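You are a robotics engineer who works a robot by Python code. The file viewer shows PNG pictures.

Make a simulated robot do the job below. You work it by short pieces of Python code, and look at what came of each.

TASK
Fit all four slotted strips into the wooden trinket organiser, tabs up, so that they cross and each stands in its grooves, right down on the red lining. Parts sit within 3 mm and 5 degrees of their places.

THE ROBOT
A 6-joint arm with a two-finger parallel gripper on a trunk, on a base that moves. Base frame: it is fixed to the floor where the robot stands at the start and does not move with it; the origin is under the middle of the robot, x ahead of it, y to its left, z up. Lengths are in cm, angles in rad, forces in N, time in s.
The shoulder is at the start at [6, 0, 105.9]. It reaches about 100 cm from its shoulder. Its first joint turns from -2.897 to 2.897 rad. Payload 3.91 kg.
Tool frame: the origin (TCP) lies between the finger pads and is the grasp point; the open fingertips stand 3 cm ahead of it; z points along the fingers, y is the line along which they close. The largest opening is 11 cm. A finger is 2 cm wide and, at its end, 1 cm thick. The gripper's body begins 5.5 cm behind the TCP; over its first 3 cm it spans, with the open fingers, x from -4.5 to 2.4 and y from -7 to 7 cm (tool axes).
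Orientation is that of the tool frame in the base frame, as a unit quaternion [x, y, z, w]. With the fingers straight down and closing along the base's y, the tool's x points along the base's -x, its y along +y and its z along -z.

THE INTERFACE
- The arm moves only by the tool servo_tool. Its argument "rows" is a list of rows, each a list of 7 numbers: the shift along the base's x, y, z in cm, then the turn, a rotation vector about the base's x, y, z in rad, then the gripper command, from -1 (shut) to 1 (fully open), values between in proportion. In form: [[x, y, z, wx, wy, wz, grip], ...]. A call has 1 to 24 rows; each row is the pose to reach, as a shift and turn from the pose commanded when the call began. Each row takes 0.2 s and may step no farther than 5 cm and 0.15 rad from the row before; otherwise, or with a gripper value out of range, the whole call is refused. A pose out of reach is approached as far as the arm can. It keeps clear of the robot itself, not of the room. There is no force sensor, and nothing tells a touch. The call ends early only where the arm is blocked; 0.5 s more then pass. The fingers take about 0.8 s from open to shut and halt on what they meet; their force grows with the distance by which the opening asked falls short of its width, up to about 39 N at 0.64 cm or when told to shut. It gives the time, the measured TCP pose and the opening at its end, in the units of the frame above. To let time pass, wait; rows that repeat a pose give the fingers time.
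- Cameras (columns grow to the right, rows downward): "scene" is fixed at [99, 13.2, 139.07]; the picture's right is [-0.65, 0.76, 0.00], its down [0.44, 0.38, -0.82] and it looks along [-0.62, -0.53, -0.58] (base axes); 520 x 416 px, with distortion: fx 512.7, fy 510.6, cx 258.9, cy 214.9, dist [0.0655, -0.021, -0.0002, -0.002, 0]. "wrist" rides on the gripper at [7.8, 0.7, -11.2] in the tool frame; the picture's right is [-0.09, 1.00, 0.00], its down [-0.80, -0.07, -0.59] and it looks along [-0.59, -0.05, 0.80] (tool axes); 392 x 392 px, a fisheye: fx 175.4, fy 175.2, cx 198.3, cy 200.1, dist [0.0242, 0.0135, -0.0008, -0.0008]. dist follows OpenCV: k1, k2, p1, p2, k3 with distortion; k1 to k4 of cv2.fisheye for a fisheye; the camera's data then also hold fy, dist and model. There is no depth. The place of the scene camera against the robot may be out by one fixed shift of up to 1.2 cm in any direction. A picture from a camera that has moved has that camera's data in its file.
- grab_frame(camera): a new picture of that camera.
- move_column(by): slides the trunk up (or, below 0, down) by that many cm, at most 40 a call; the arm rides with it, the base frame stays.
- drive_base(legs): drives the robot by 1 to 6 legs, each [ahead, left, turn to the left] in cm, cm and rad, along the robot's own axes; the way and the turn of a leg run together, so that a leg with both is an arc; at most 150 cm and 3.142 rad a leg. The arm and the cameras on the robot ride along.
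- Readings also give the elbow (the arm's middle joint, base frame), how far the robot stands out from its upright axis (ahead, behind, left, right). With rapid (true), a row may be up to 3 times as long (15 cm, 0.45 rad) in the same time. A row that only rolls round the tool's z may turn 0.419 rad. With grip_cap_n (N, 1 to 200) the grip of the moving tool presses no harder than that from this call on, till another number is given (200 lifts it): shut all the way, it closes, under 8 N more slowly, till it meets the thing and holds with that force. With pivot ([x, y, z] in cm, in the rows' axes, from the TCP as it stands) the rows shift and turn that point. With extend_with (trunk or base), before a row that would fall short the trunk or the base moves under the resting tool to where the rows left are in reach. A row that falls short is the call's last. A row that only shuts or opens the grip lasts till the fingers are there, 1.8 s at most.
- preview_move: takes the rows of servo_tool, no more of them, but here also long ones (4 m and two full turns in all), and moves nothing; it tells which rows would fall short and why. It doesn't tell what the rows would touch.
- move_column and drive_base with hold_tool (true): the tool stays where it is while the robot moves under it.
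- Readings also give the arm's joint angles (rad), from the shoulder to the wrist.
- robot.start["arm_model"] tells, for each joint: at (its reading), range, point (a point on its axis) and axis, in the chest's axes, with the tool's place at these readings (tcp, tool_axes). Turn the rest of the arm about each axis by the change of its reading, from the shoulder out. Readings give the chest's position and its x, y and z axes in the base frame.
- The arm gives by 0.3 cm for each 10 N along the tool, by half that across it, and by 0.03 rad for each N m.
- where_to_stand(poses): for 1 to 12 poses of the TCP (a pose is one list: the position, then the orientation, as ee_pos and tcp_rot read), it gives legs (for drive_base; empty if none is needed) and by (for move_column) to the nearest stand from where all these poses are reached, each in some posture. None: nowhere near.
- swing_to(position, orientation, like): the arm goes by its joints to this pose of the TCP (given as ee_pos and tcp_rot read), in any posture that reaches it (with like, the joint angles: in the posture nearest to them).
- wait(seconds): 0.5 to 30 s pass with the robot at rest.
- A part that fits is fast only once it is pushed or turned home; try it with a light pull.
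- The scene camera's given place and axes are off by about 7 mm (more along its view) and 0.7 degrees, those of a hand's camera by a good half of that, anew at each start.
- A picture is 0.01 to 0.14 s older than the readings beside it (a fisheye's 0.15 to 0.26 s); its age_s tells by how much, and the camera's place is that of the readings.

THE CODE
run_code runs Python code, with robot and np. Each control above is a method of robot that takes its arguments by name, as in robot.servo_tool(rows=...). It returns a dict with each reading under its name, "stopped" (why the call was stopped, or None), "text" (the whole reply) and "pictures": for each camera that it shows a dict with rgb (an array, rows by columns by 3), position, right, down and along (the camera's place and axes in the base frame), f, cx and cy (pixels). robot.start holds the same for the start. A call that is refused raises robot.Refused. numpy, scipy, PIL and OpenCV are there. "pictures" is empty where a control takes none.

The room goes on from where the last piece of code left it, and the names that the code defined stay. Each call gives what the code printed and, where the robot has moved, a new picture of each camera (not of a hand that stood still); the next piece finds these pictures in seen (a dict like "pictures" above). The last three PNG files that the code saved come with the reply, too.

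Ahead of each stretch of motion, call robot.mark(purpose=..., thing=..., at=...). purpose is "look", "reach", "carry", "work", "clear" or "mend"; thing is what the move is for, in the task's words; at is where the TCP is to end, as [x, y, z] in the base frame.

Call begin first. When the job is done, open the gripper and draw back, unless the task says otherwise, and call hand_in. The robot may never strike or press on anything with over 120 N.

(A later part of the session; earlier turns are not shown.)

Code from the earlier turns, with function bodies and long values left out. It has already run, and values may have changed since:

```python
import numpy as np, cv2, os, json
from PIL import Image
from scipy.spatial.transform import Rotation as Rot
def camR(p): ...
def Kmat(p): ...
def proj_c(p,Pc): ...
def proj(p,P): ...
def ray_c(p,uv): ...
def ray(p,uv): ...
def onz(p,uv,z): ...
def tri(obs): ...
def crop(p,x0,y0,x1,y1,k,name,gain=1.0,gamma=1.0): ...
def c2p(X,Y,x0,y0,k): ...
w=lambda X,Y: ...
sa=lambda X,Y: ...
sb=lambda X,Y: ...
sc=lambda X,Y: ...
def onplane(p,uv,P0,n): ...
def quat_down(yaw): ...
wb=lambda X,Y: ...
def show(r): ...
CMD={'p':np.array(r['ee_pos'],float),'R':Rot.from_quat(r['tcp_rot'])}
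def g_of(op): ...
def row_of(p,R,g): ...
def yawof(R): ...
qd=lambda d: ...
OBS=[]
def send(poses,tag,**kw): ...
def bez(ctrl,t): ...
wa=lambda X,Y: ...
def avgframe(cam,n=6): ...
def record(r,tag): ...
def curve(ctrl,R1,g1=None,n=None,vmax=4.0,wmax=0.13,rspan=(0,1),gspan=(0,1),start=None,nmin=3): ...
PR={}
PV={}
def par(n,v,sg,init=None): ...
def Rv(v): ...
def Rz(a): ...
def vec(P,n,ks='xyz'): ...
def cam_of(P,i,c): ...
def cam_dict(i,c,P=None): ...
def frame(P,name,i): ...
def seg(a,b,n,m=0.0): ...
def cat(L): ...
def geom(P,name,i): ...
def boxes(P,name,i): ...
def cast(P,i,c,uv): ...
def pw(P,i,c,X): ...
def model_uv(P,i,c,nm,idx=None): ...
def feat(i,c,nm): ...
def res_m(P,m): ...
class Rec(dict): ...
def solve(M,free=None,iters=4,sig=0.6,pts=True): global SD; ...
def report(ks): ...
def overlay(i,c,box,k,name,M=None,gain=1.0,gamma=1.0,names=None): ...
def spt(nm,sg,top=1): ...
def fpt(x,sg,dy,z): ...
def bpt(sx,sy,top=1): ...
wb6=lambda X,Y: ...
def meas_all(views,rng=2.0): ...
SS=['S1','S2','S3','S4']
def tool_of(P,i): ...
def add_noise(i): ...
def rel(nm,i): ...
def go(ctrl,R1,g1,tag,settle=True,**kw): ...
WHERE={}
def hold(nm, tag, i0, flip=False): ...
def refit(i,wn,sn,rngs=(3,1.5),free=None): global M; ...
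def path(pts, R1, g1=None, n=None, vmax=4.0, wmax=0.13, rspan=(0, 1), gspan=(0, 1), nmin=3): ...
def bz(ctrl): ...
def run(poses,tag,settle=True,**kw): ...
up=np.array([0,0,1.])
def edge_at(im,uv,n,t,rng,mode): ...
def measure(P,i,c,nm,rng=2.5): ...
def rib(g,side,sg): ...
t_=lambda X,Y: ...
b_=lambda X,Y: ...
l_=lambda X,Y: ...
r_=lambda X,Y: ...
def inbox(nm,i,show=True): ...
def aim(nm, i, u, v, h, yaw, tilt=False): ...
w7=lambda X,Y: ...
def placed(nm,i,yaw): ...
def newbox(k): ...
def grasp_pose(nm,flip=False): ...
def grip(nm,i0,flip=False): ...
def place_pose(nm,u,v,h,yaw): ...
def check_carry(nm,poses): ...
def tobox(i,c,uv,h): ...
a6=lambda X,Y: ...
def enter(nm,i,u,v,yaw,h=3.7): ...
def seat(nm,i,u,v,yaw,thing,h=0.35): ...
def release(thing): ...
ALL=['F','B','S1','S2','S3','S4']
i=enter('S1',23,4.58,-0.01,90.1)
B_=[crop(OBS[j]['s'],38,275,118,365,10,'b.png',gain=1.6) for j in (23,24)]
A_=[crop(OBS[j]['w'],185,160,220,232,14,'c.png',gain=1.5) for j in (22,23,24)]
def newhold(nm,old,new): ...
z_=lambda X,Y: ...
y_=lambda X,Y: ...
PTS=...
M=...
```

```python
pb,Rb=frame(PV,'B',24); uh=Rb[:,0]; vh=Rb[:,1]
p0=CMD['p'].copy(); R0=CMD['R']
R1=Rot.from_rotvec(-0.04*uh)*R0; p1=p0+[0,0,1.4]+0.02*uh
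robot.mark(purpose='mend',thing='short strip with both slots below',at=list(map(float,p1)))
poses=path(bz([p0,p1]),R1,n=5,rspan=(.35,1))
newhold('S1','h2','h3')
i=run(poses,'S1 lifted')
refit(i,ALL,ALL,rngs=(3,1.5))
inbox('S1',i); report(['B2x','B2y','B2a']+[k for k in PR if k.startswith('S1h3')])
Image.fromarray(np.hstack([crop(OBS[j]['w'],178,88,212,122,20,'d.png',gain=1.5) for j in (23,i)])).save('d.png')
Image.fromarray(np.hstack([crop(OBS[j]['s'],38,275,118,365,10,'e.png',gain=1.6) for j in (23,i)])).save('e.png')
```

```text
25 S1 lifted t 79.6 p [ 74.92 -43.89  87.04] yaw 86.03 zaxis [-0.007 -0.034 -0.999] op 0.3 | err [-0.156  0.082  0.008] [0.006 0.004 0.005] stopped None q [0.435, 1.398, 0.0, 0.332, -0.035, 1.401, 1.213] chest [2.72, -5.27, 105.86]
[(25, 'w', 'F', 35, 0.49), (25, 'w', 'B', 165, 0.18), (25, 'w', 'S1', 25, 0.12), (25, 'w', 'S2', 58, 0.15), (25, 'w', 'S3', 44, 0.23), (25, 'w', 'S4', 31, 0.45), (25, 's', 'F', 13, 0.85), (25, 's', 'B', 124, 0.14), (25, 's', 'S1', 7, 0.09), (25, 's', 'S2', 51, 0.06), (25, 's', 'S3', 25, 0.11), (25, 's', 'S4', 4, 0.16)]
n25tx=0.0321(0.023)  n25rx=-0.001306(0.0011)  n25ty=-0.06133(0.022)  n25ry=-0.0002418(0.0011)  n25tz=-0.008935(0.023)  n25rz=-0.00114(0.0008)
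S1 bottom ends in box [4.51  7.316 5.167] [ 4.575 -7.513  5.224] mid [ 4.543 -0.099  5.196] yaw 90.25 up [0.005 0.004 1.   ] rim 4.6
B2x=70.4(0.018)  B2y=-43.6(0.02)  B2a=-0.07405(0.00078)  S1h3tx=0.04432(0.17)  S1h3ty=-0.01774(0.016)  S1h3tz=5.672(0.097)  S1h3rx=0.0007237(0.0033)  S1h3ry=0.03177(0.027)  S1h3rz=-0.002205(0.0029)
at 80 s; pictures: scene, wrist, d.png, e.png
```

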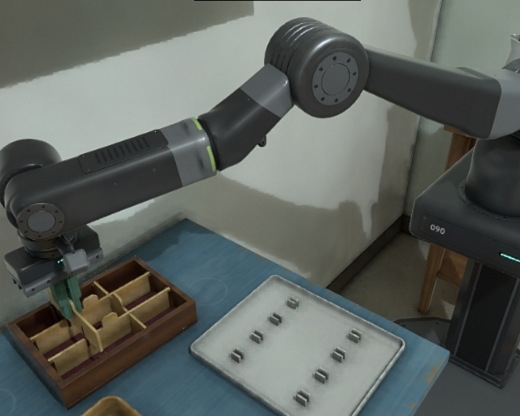

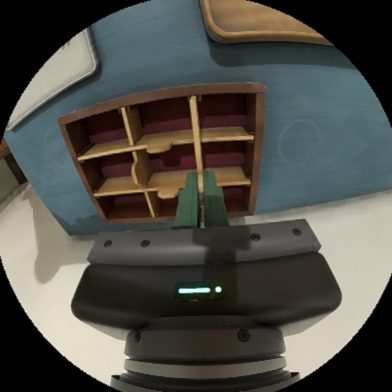

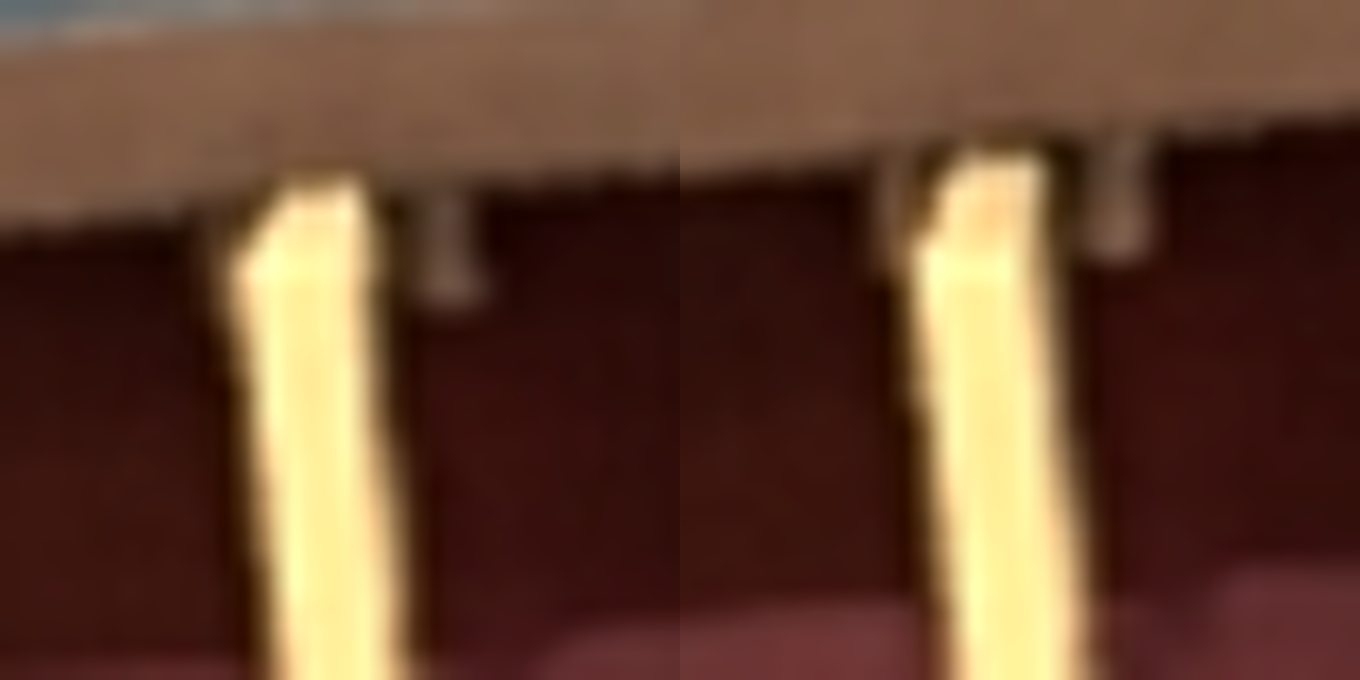

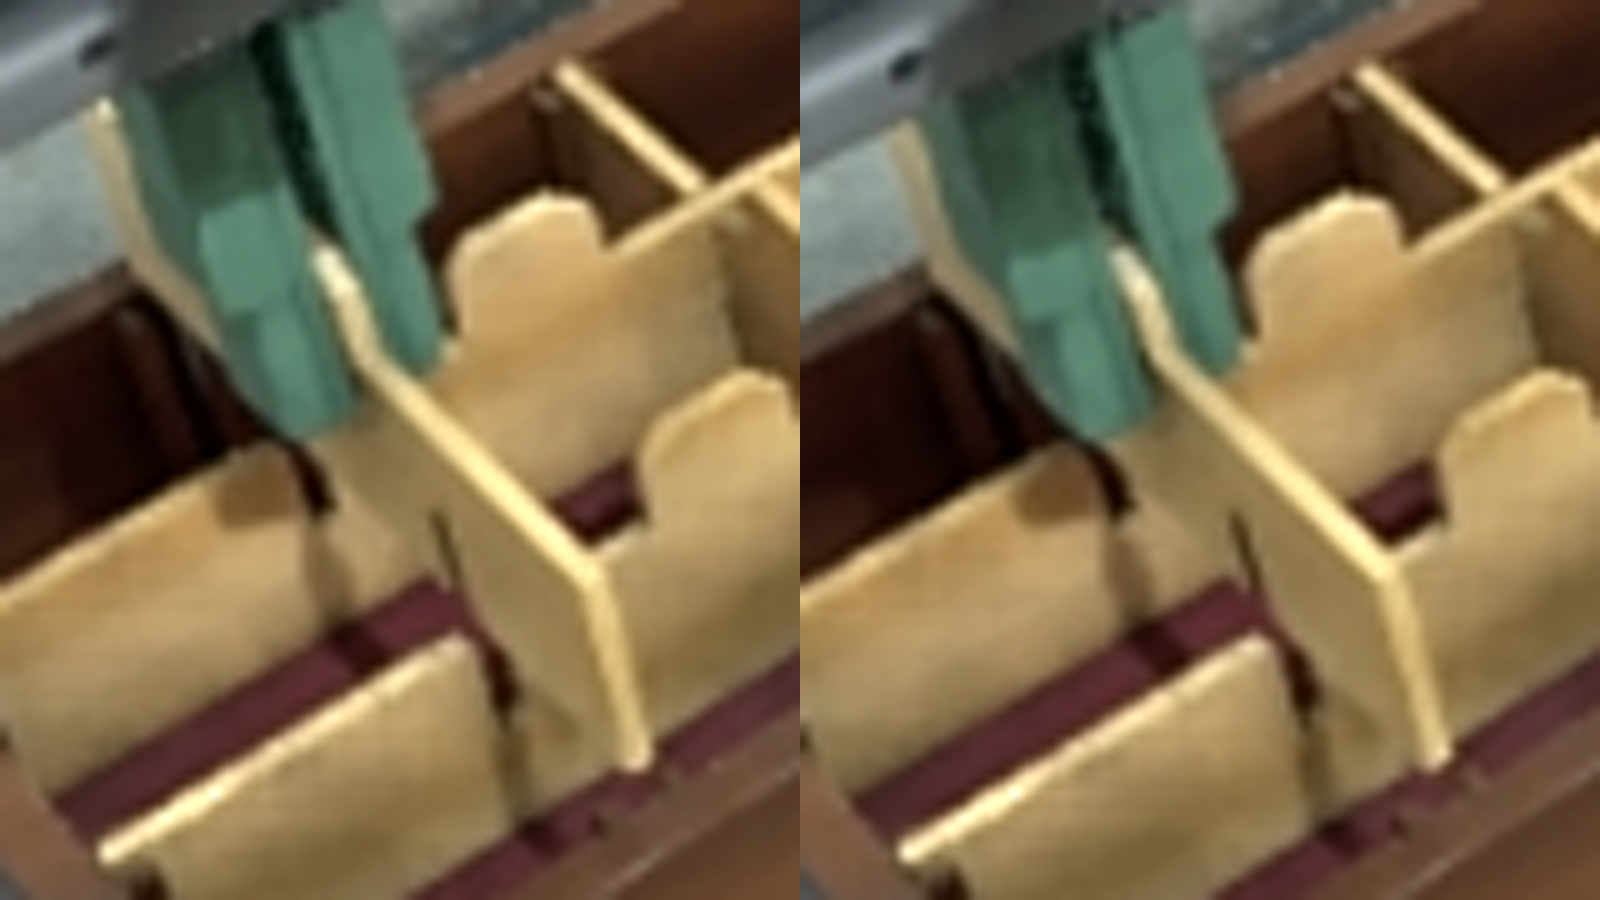

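```python
PTS+=[(25,'w',spt('S1',1,0),z_(316,160),.25),(25,'w',spt('S1',1,1),z_(293,262),.4),(25,'s',spt('S1',1,0),y_(633,763),.4),(25,'s',spt('S1',1,1),y_(585,568),.4)]
solve(M,iters=3)
print([np.round(pw(PV,q[0],q[1],q[2](PV,q[0]))[0]-q[3],2).tolist() for q in PTS[-12:]])
report([k for k in PR if k.startswith('S1h3')])
inbox('S1',23); inbox('S1',25)
for j in (7,8,9,10,13,14,15,18,19,20,23,24,25):
    p,R=tool_of(PV,j); cp,cR=OBS[j]['cmd']; e=(p+5.7*R[:,2])-(cp+5.7*cR.as_matrix()[:,2])
    print(j,OBS[j]['tag'],'bottom err in box axes',(e@Rb).round(3),'rot',(Rot.from_matrix(R)*cR.inv()).as_rotvec().round(4))
```

```text
[[-0.33, 0.43], [-0.24, 0.21], [-0.08, 0.08], [-0.37, 0.16], [0.79, -0.0], [-0.19, 0.05], [0.54, 0.33], [0.2, -0.23], [-0.21, 0.09], [-0.3, 0.13], [0.91, -0.04], [0.24, 0.0]]
S1h3tx=0.1582(0.029)  S1h3ty=-0.009988(0.015)  S1h3tz=5.643(0.073)  S1h3rx=0.0001628(0.003)  S1h3ry=0.04912(0.0078)  S1h3rz=0.0002185(0.0023)
S1 bottom ends in box [4.551 7.453 5.293] [ 4.556 -7.38   5.288] mid [4.553 0.037 5.291] yaw 90.02 up [ 0.006 -0.     1.   ] rim 4.6
S1 bottom ends in box [4.545 7.431 5.32 ] [ 4.569 -7.4    5.118] mid [4.557 0.015 5.219] yaw 90.09 up [ 0.005 -0.014  1.   ] rim 4.6
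7 over box bottom err in box axes [-0.136  0.118  0.004] rot [-0.     0.003 -0.004]
8 above rim bottom err in box axes [-0.135  0.151 -0.064] rot [0.002 0.004 0.002]
9 entered bottom err in box axes [-0.106  0.154  0.146] rot [0.001 0.005 0.003]
10 S4 down bottom err in box axes [-0.108  0.135  0.362] rot [0.002 0.001 0.004]
13 S3 above rim bottom err in box axes [-0.02   0.249 -0.088] rot [0.001 0.001 0.002]
14 S3 entered bottom err in box axes [-0.074  0.25  -0.044] rot [0.002 0.001 0.002]
15 S3 down bottom err in box axes [-0.079  0.182  0.262] rot [ 0.002 -0.002  0.002]
18 S2 above rim bottom err in box axes [ 0.02   0.133 -0.056] rot [-0.002 -0.003  0.005]
19 S2 entered bottom err in box axes [-0.05   0.146  0.043] rot [-0.006 -0.001  0.003]
20 S2 down bottom err in box axes [-0.087  0.124  0.355] rot [-0.002  0.001  0.002]
23 S1 above rim bottom err in box axes [-0.071  0.131 -0.04 ] rot [-0.003  0.007  0.001]
24 S1 entered bottom err in box axes [-0.15   0.101  0.514] rot [0.008 0.005 0.004]
25 S1 lifted bottom err in box axes [-0.124  0.105  0.014] rot [0.005 0.005 0.002]
at 80 s; pictures: none, as the robot has not moved
```

```python
p0=CMD['p'].copy(); R0=CMD['R']
R1=Rot.from_rotvec(-0.009*uh)*R0; d=0.03*uh-0.005*vh
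robot.mark(purpose='carry',thing='short strip with both slots below',at=[75.0,-43.9,82.5])
poses=[(p0+d+[0,0,-z],R1,-1.) for z in (.06,.2,.42,.66,.88,1.05)]
i=run(poses,'S1 entered 2')
refit(i,ALL,ALL,rngs=(2.5,1.5))
inbox('S1',i); report(['B2x','B2y','B2a']+[k for k in PR if k.startswith('S1h3')])
Image.fromarray(np.hstack([crop(OBS[j]['w'],178,88,212,122,20,'d.png',gain=1.5) for j in (25,i)])).save('d.png')
Image.fromarray(np.hstack([crop(OBS[j]['s'],38,275,118,365,10,'e.png',gain=1.6) for j in (25,i)])).save('e.png')
```

```text
26 S1 entered 2 t 81.6 p [ 75.13 -43.87  86.04] yaw 85.87 zaxis [-0.006 -0.049 -0.999] op 0.3 | err [0.024 0.109 0.058] [-0.     0.003  0.002] stopped None q [0.429, 1.405, 0.0, 0.346, -0.049, 1.37, 1.22] chest [2.71, -5.26, 105.86]
[(26, 'w', 'F', 35, 0.41), (26, 'w', 'B', 142, 0.17), (26, 'w', 'S1', 26, 0.17), (26, 'w', 'S2', 56, 0.14), (26, 'w', 'S3', 37, 0.13), (26, 'w', 'S4', 29, 0.37), (26, 's', 'F', 9, 0.68), (26, 's', 'B', 124, 0.15), (26, 's', 'S1', 6, 0.29), (26, 's', 'S2', 46, 0.06), (26, 's', 'S3', 25, 0.1), (26, 's', 'S4', 4, 0.13)]
n26tx=-0.03004(0.022)  n26rx=-0.0006062(0.0011)  n26ty=0.01358(0.021)  n26ry=0.0005681(0.0011)  n26tz=0.0473(0.022)  n26rz=-9.259e-05(0.00079)
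S1 bottom ends in box [4.626 7.446 4.244] [ 4.666 -7.389  4.277] mid [4.646 0.028 4.26 ] yaw 90.15 up [0.002 0.002 1.   ] rim 4.6
B2x=70.4(0.018)  B2y=-43.61(0.02)  B2a=-0.074(0.00077)  S1h3tx=0.1564(0.029)  S1h3ty=-0.01372(0.012)  S1h3tz=5.658(0.07)  S1h3rx=4.202e-05(0.0027)  S1h3ry=0.0496(0.0077)  S1h3rz=-0.0001363(0.0021)
at 82 s; pictures: scene, wrist, d.png, e.png
```

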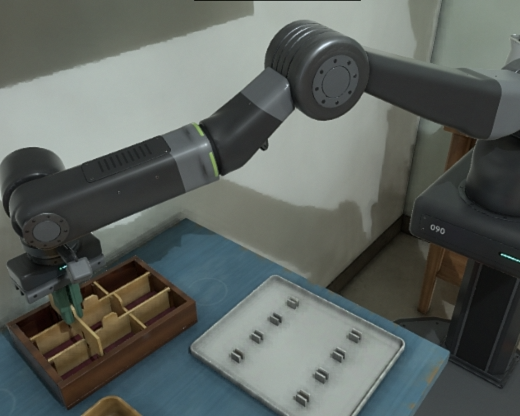

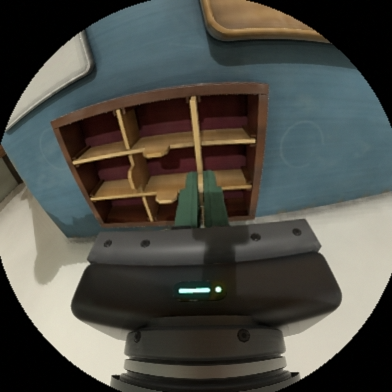

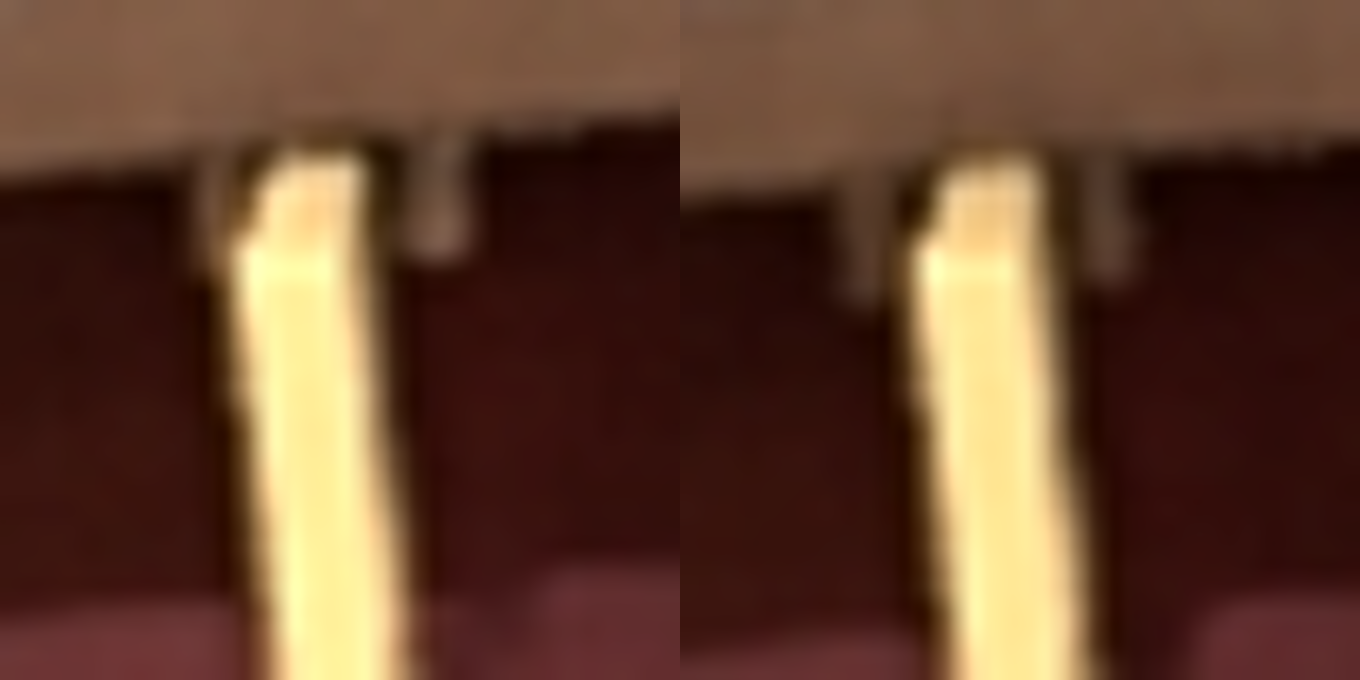

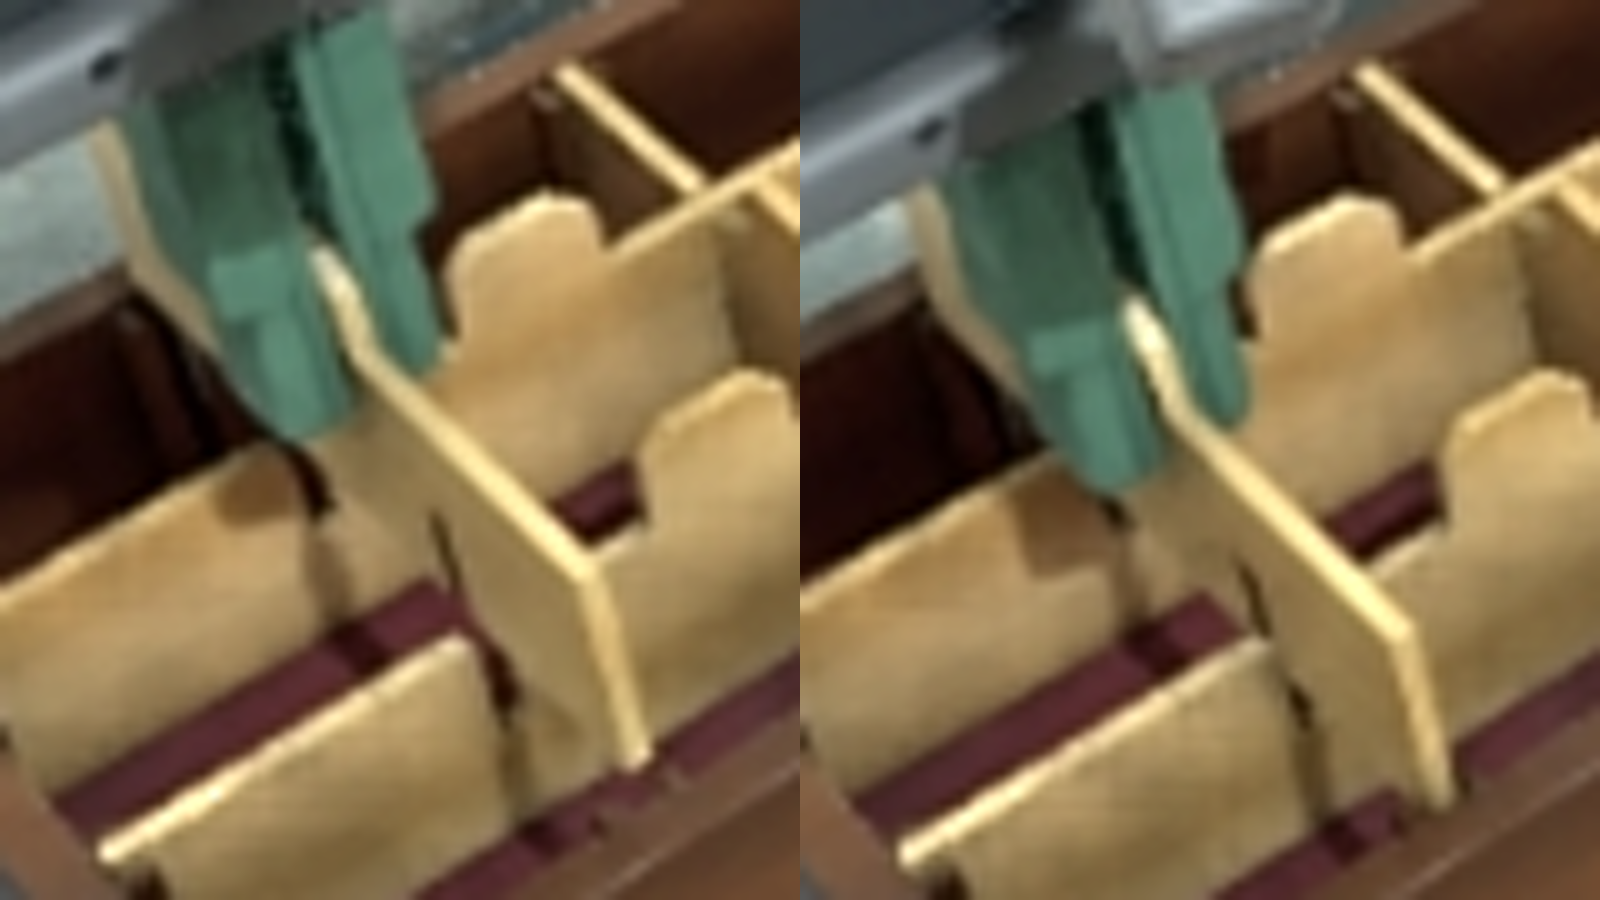

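```python
for nm_,f_,q in (('top',spt('S1',1,1),y_(605,633)),('bottom',spt('S1',1,0),y_(640,805))):
    print(nm_,pw(PV,26,'s',f_(PV,26))[0]-q)
print('wrist',pw(PV,26,'w',spt('S1',1,0)(PV,26))[0]-z_(312,162),pw(PV,26,'w',spt('S1',1,1)(PV,26))[0]-z_(293,262))
overlay(26,'s',(38,275,118,365),14,'f.png',None,gain=1.6,names=['B','S1']);
overlay(26,'w',(170,80,220,125),24,'g.png',None,gain=1.0,names=['B','S1']);
```

```text
top [-0.476 -0.548]
bottom [1.096 1.241]
wrist [-0.064  0.001] [-0.38   0.172]
at 82 s; pictures: f.png, g.png
```

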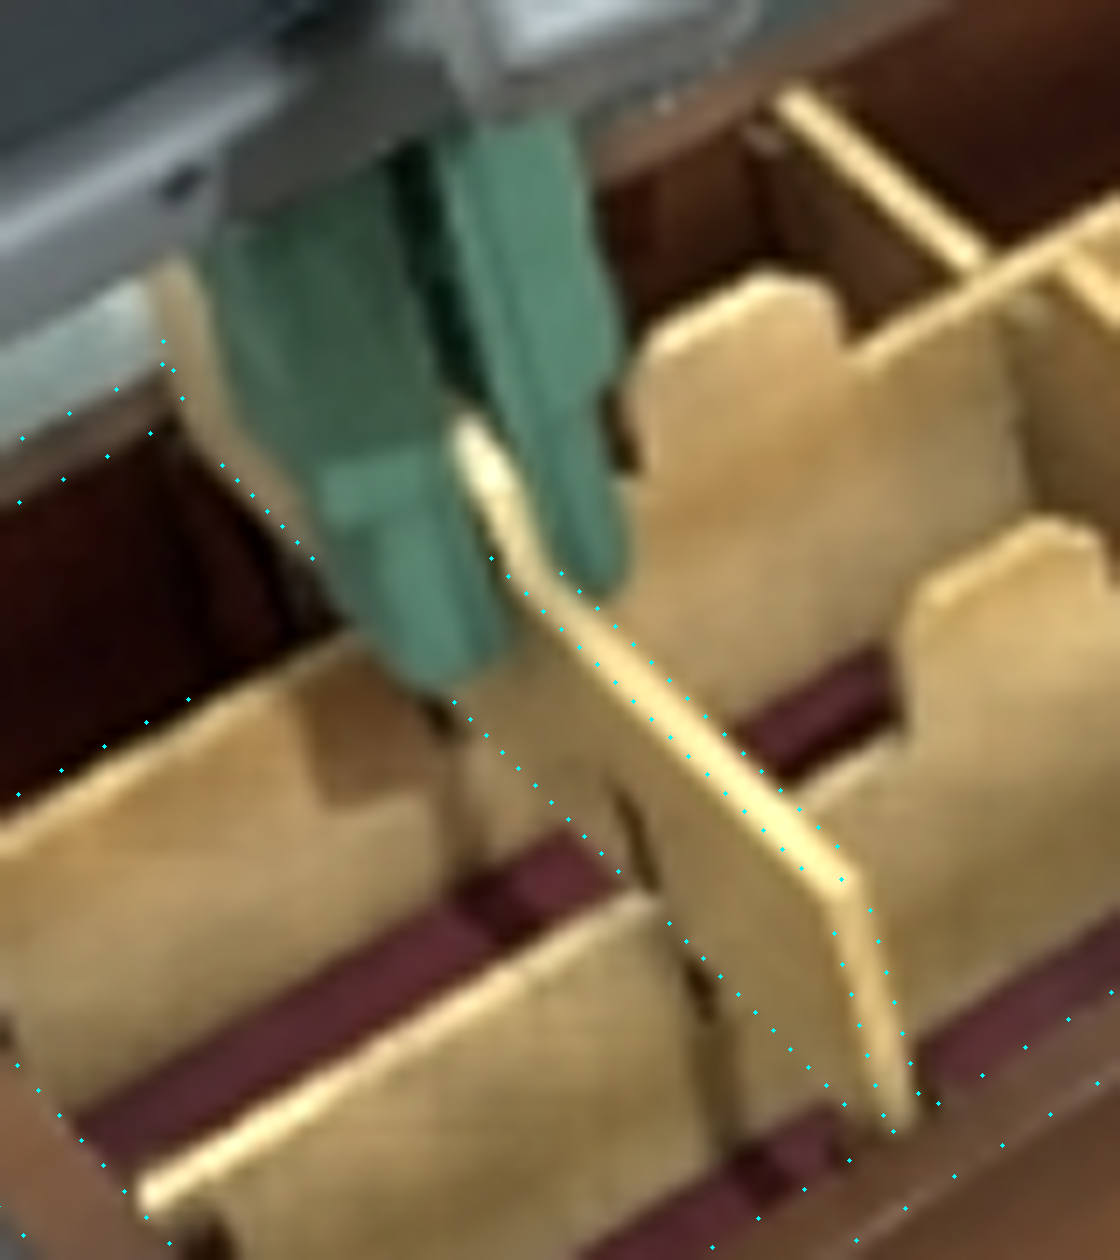

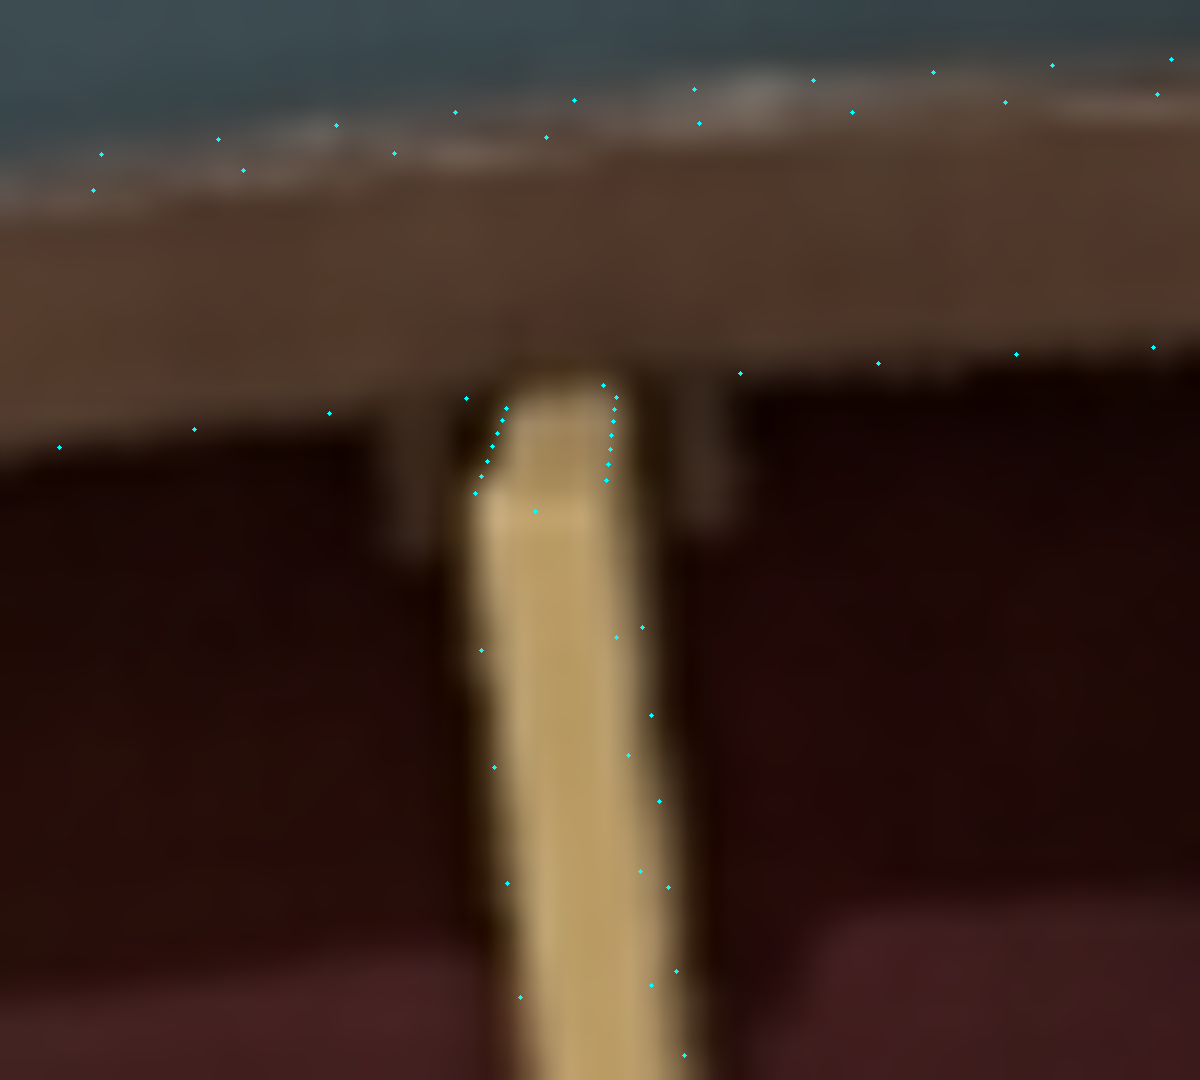

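```python
p1,_=aim('S1',26,4.59,0.0,0.35,90.15); p0=CMD['p'].copy()
robot.mark(purpose='work',thing='short strip with both slots below',at=[float(p1[0]),float(p1[1]),82.5])
pts=np.vstack([[p1[0],p1[1],p0[2]-.5],p1])
i=run(path(pts,CMD['R'],n=10),'S1 down')
refit(i,ALL,ALL,rngs=(3,1.5))
inbox('S1',i); report(['B2x','B2y','B2a']+[k for k in PR if k.startswith('S1h3')])
overlay(i,'w',(30,70,300,235),6,'h.png',None,gain=1.4); overlay(i,'s',(0,225,200,395),8,'i.png',None,gain=1.6);
```

```text
shift [-0.058 -0.024 -3.91 ] turn [ 0.  0. -0.]
27 S1 down t 84.3 p [ 75.08 -43.81  82.52] yaw 86.03 zaxis [-0.004 -0.045 -0.999] op 0.3 | err [0.032 0.194 0.448] [0.004 0.001 0.005] stopped None q [0.433, 1.459, 0.0, 0.333, -0.044, 1.333, 1.22] chest [2.55, -5.04, 105.88]
[(27, 'w', 'F', 36, 0.42), (27, 'w', 'B', 114, 0.2), (27, 'w', 'S1', 22, 0.23), (27, 'w', 'S2', 53, 0.17), (27, 'w', 'S3', 30, 0.26), (27, 'w', 'S4', 24, 0.24), (27, 's', 'F', 5, 1.34), (27, 's', 'B', 88, 0.14), (27, 's', 'S1', 2, 0.47), (27, 's', 'S2', 43, 0.11), (27, 's', 'S3', 19, 0.11), (27, 's', 'S4', 3, 0.06)]
n27tx=-0.07098(0.021)  n27rx=-0.0009643(0.0011)  n27ty=-0.05592(0.02)  n27ry=0.0005182(0.0011)  n27tz=0.01271(0.021)  n27rz=-0.001036(0.00078)
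S1 bottom ends in box [4.515 7.434 0.724] [ 4.533 -7.403  0.661] mid [4.524 0.016 0.692] yaw 90.07 up [ 0.003 -0.004  1.   ] rim 4.6
B2x=70.41(0.017)  B2y=-43.6(0.019)  B2a=-0.0738(0.00076)  S1h3tx=0.1535(0.029)  S1h3ty=-0.01805(0.011)  S1h3tz=5.668(0.069)  S1h3rx=0.0003183(0.0025)  S1h3ry=0.04968(0.0077)  S1h3rz=-0.0003364(0.002)
at 84 s; pictures: scene, wrist, h.png, i.png
```

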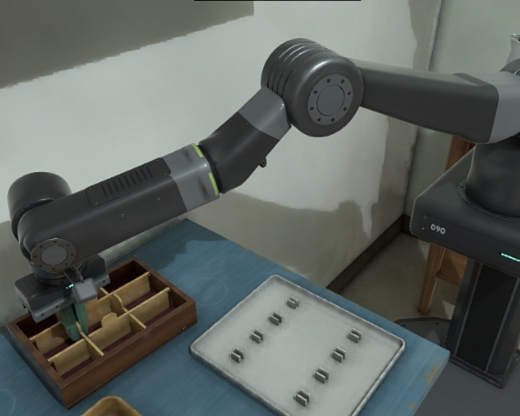

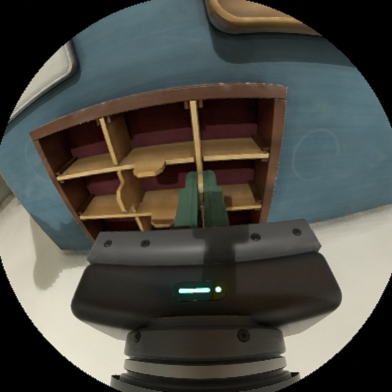

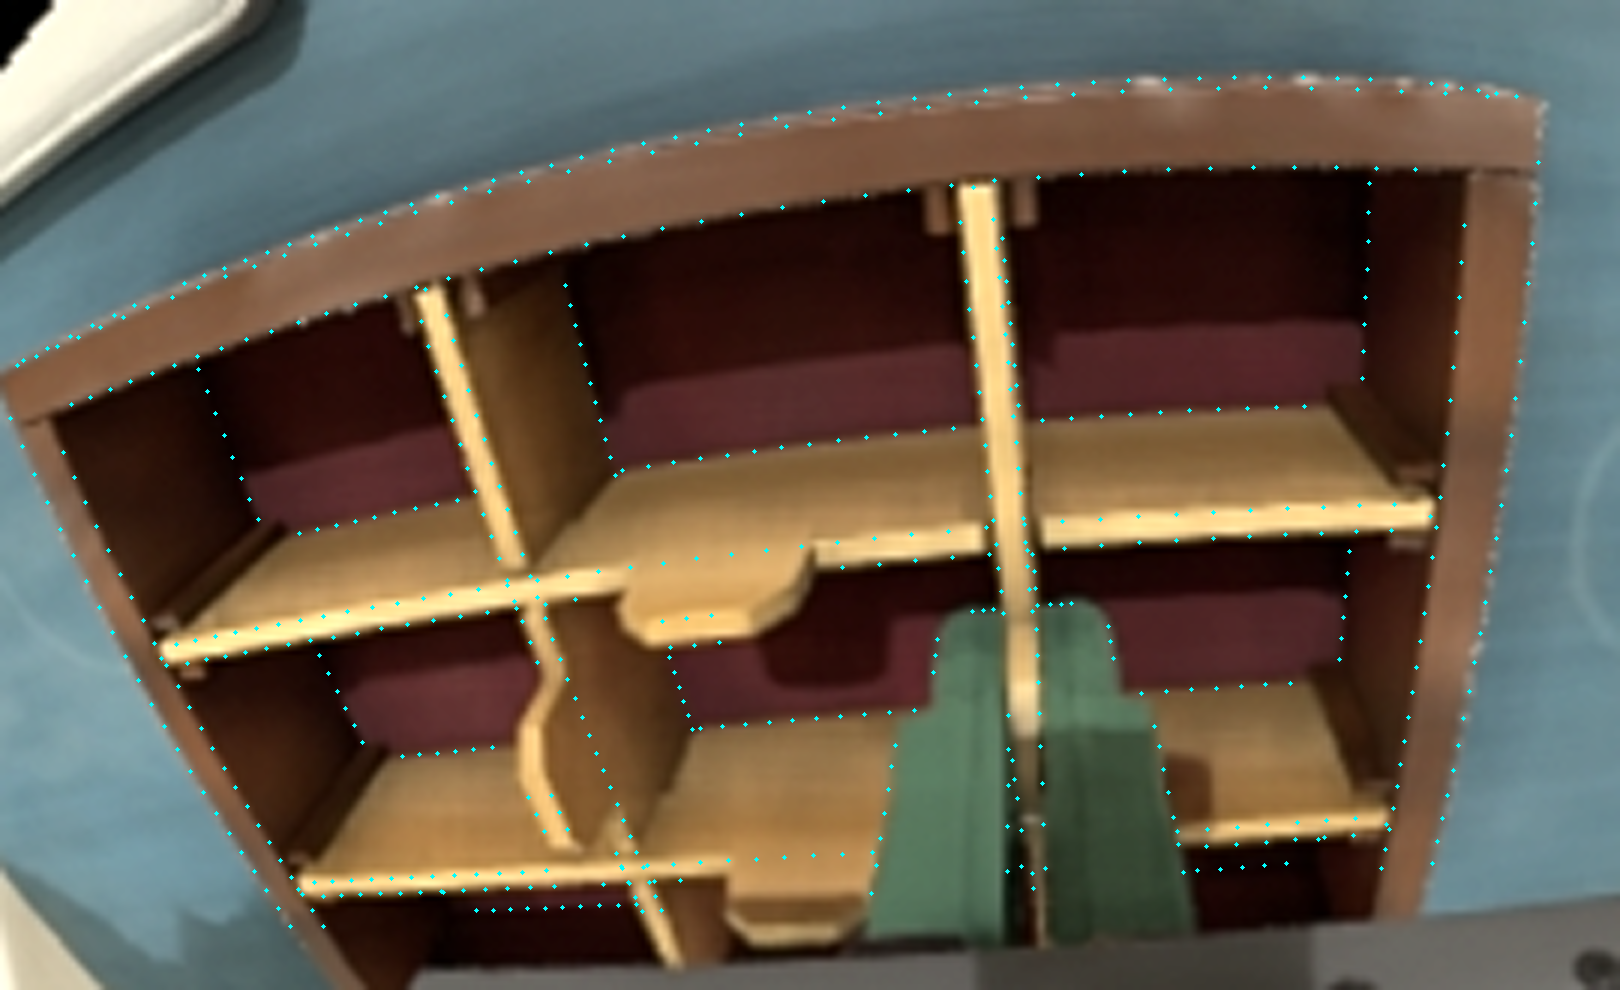

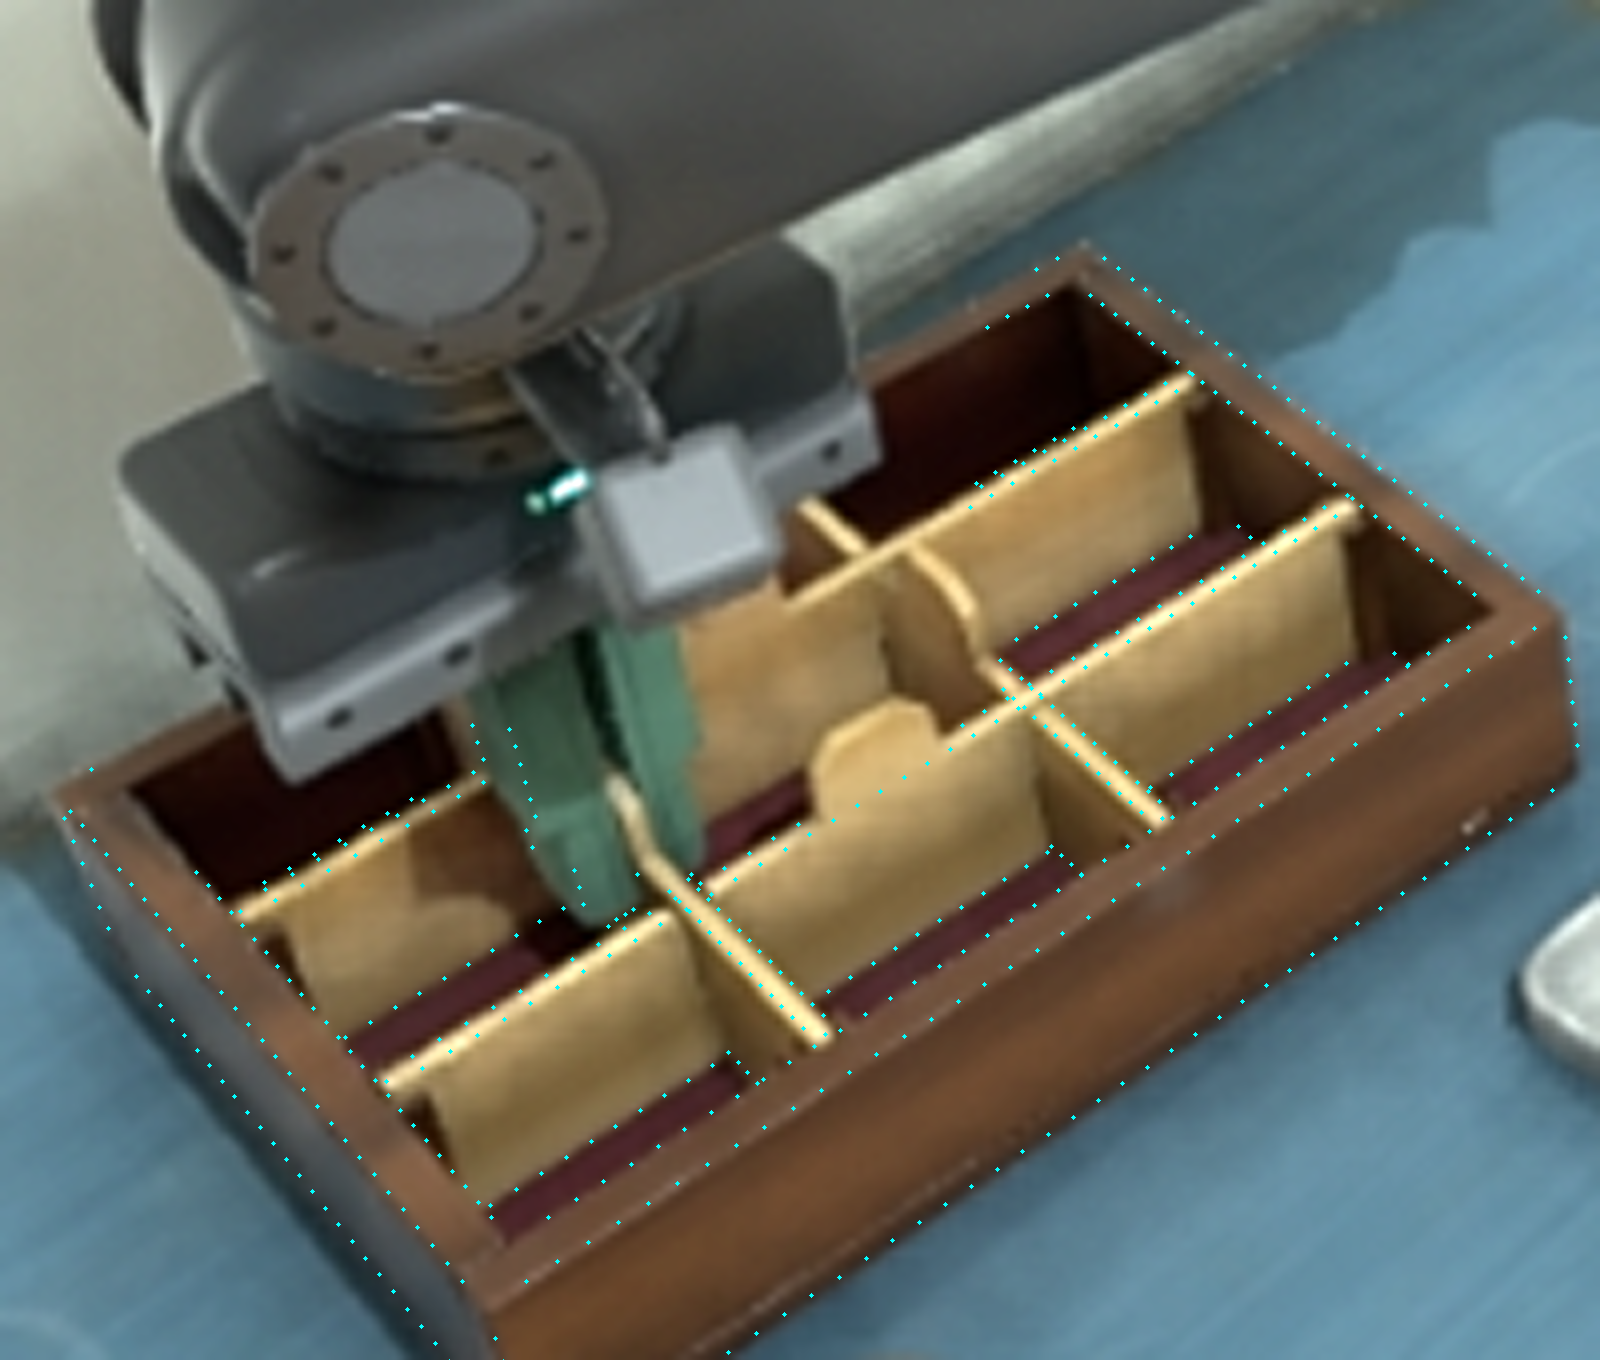

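```python
placed('S1',27,90)
p0=CMD['p'].copy(); end=np.array([66.,-38.,96.])
robot.mark(purpose='clear',thing='short strip with both slots below',at=list(map(float,end)))
r=send([(p0+[0,0,.3],CMD['R'],g_of(2.8))],None); print(r['opening'],r['ee_pos'])
p0=CMD['p'].copy()
poses=path(bz([p0+3.5*up,p0+9*up,end]),qd(86),1.0,rspan=(.25,1),gspan=(.35,1),n=11)
i=run(poses,'clear')
# fit each strip afresh in the final pictures
OLD=dict(PV); M=[m for m in M if not(m['nm'][0]=='S' and OBS[m['i']].get('where',{}).get(m['nm'])=='box')]
for n_ in SS:
    for a in 'xyz': PR[n_+'bt'+a]=(PV[n_+'bt'+a],.3); PR[n_+'br'+a]=(0,.03)
refit(i,ALL,ALL,rngs=(3,1.5))
for n_ in SS: inbox(n_,i)
report(['g1','g2','gv','H','Bx','By','Ba','B2x','B2y','B2a'])
crop(OBS[i]['w'],130,100,330,235,8,'j.png',gain=1.4); crop(OBS[i]['s'],0,245,210,416,7,'k.png',gain=1.7);
```

```text
2.82 [75.07, -43.94, 82.42]
28 clear t 88.2 p [ 65.86 -37.88  96.13] yaw 85.95 zaxis [ 0.001 -0.002 -1.   ] op 10.98 | err [-0.14  0.12  0.13] [-0.002 -0.001 -0.001] stopped None q [0.419, 0.991, 0.0, 0.923, -0.002, 1.222, 1.223] chest [2.67, -5.04, 105.91]
[(28, 'w', 'F', 37, 0.39), (28, 'w', 'B', 184, 0.14), (28, 'w', 'S1', 33, 0.26), (28, 'w', 'S2', 46, 0.23), (28, 'w', 'S3', 45, 0.12), (28, 'w', 'S4', 32, 0.22), (28, 's', 'F', 26, 0.23), (28, 's', 'B', 154, 0.14), (28, 's', 'S1', 6, 0.38), (28, 's', 'S2', 33, 0.1), (28, 's', 'S3', 25, 0.05), (28, 's', 'S4', 5, 0.11)]
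n28tx=-0.002702(0.023)  n28rx=-0.001523(0.0011)  n28ty=0.01377(0.027)  n28ry=-0.001306(0.00094)  n28tz=-0.03363(0.029)  n28rz=-4.176e-05(0.001)
S1 bottom ends in box [4.514 7.432 0.842] [ 4.563 -7.399  0.662] mid [4.539 0.016 0.752] yaw 90.19 up [ 0.028 -0.012  1.   ] rim 4.58
S2 bottom ends in box [10.353  2.875  0.736] [-10.459   2.751   0.551] mid [-0.053  2.813  0.643] yaw 0.34 up [-0.009 -0.037  0.999] rim 4.58
S3 bottom ends in box [-10.438  -2.754   0.754] [10.375 -2.616  0.836] mid [-0.032 -2.685  0.795] yaw -179.62 up [-0.004 -0.051  0.999] rim 4.58
S4 bottom ends in box [-2.531  7.411  0.811] [-2.613 -7.421  0.826] mid [-2.572 -0.005  0.818] yaw 89.68 up [0.01  0.001 1.   ] rim 4.58
g1=-2.574(0.042)  g2=4.594(0.031)  gv=2.802(0.021)  H=3.91(0.02)  Bx=70.37(0.018)  By=-43.62(0.02)  Ba=-0.07524(0.00097)  B2x=70.41(0.017)  B2y=-43.61(0.019)  B2a=-0.07381(0.00073)
at 88 s; pictures: scene, wrist, j.png, k.png
```

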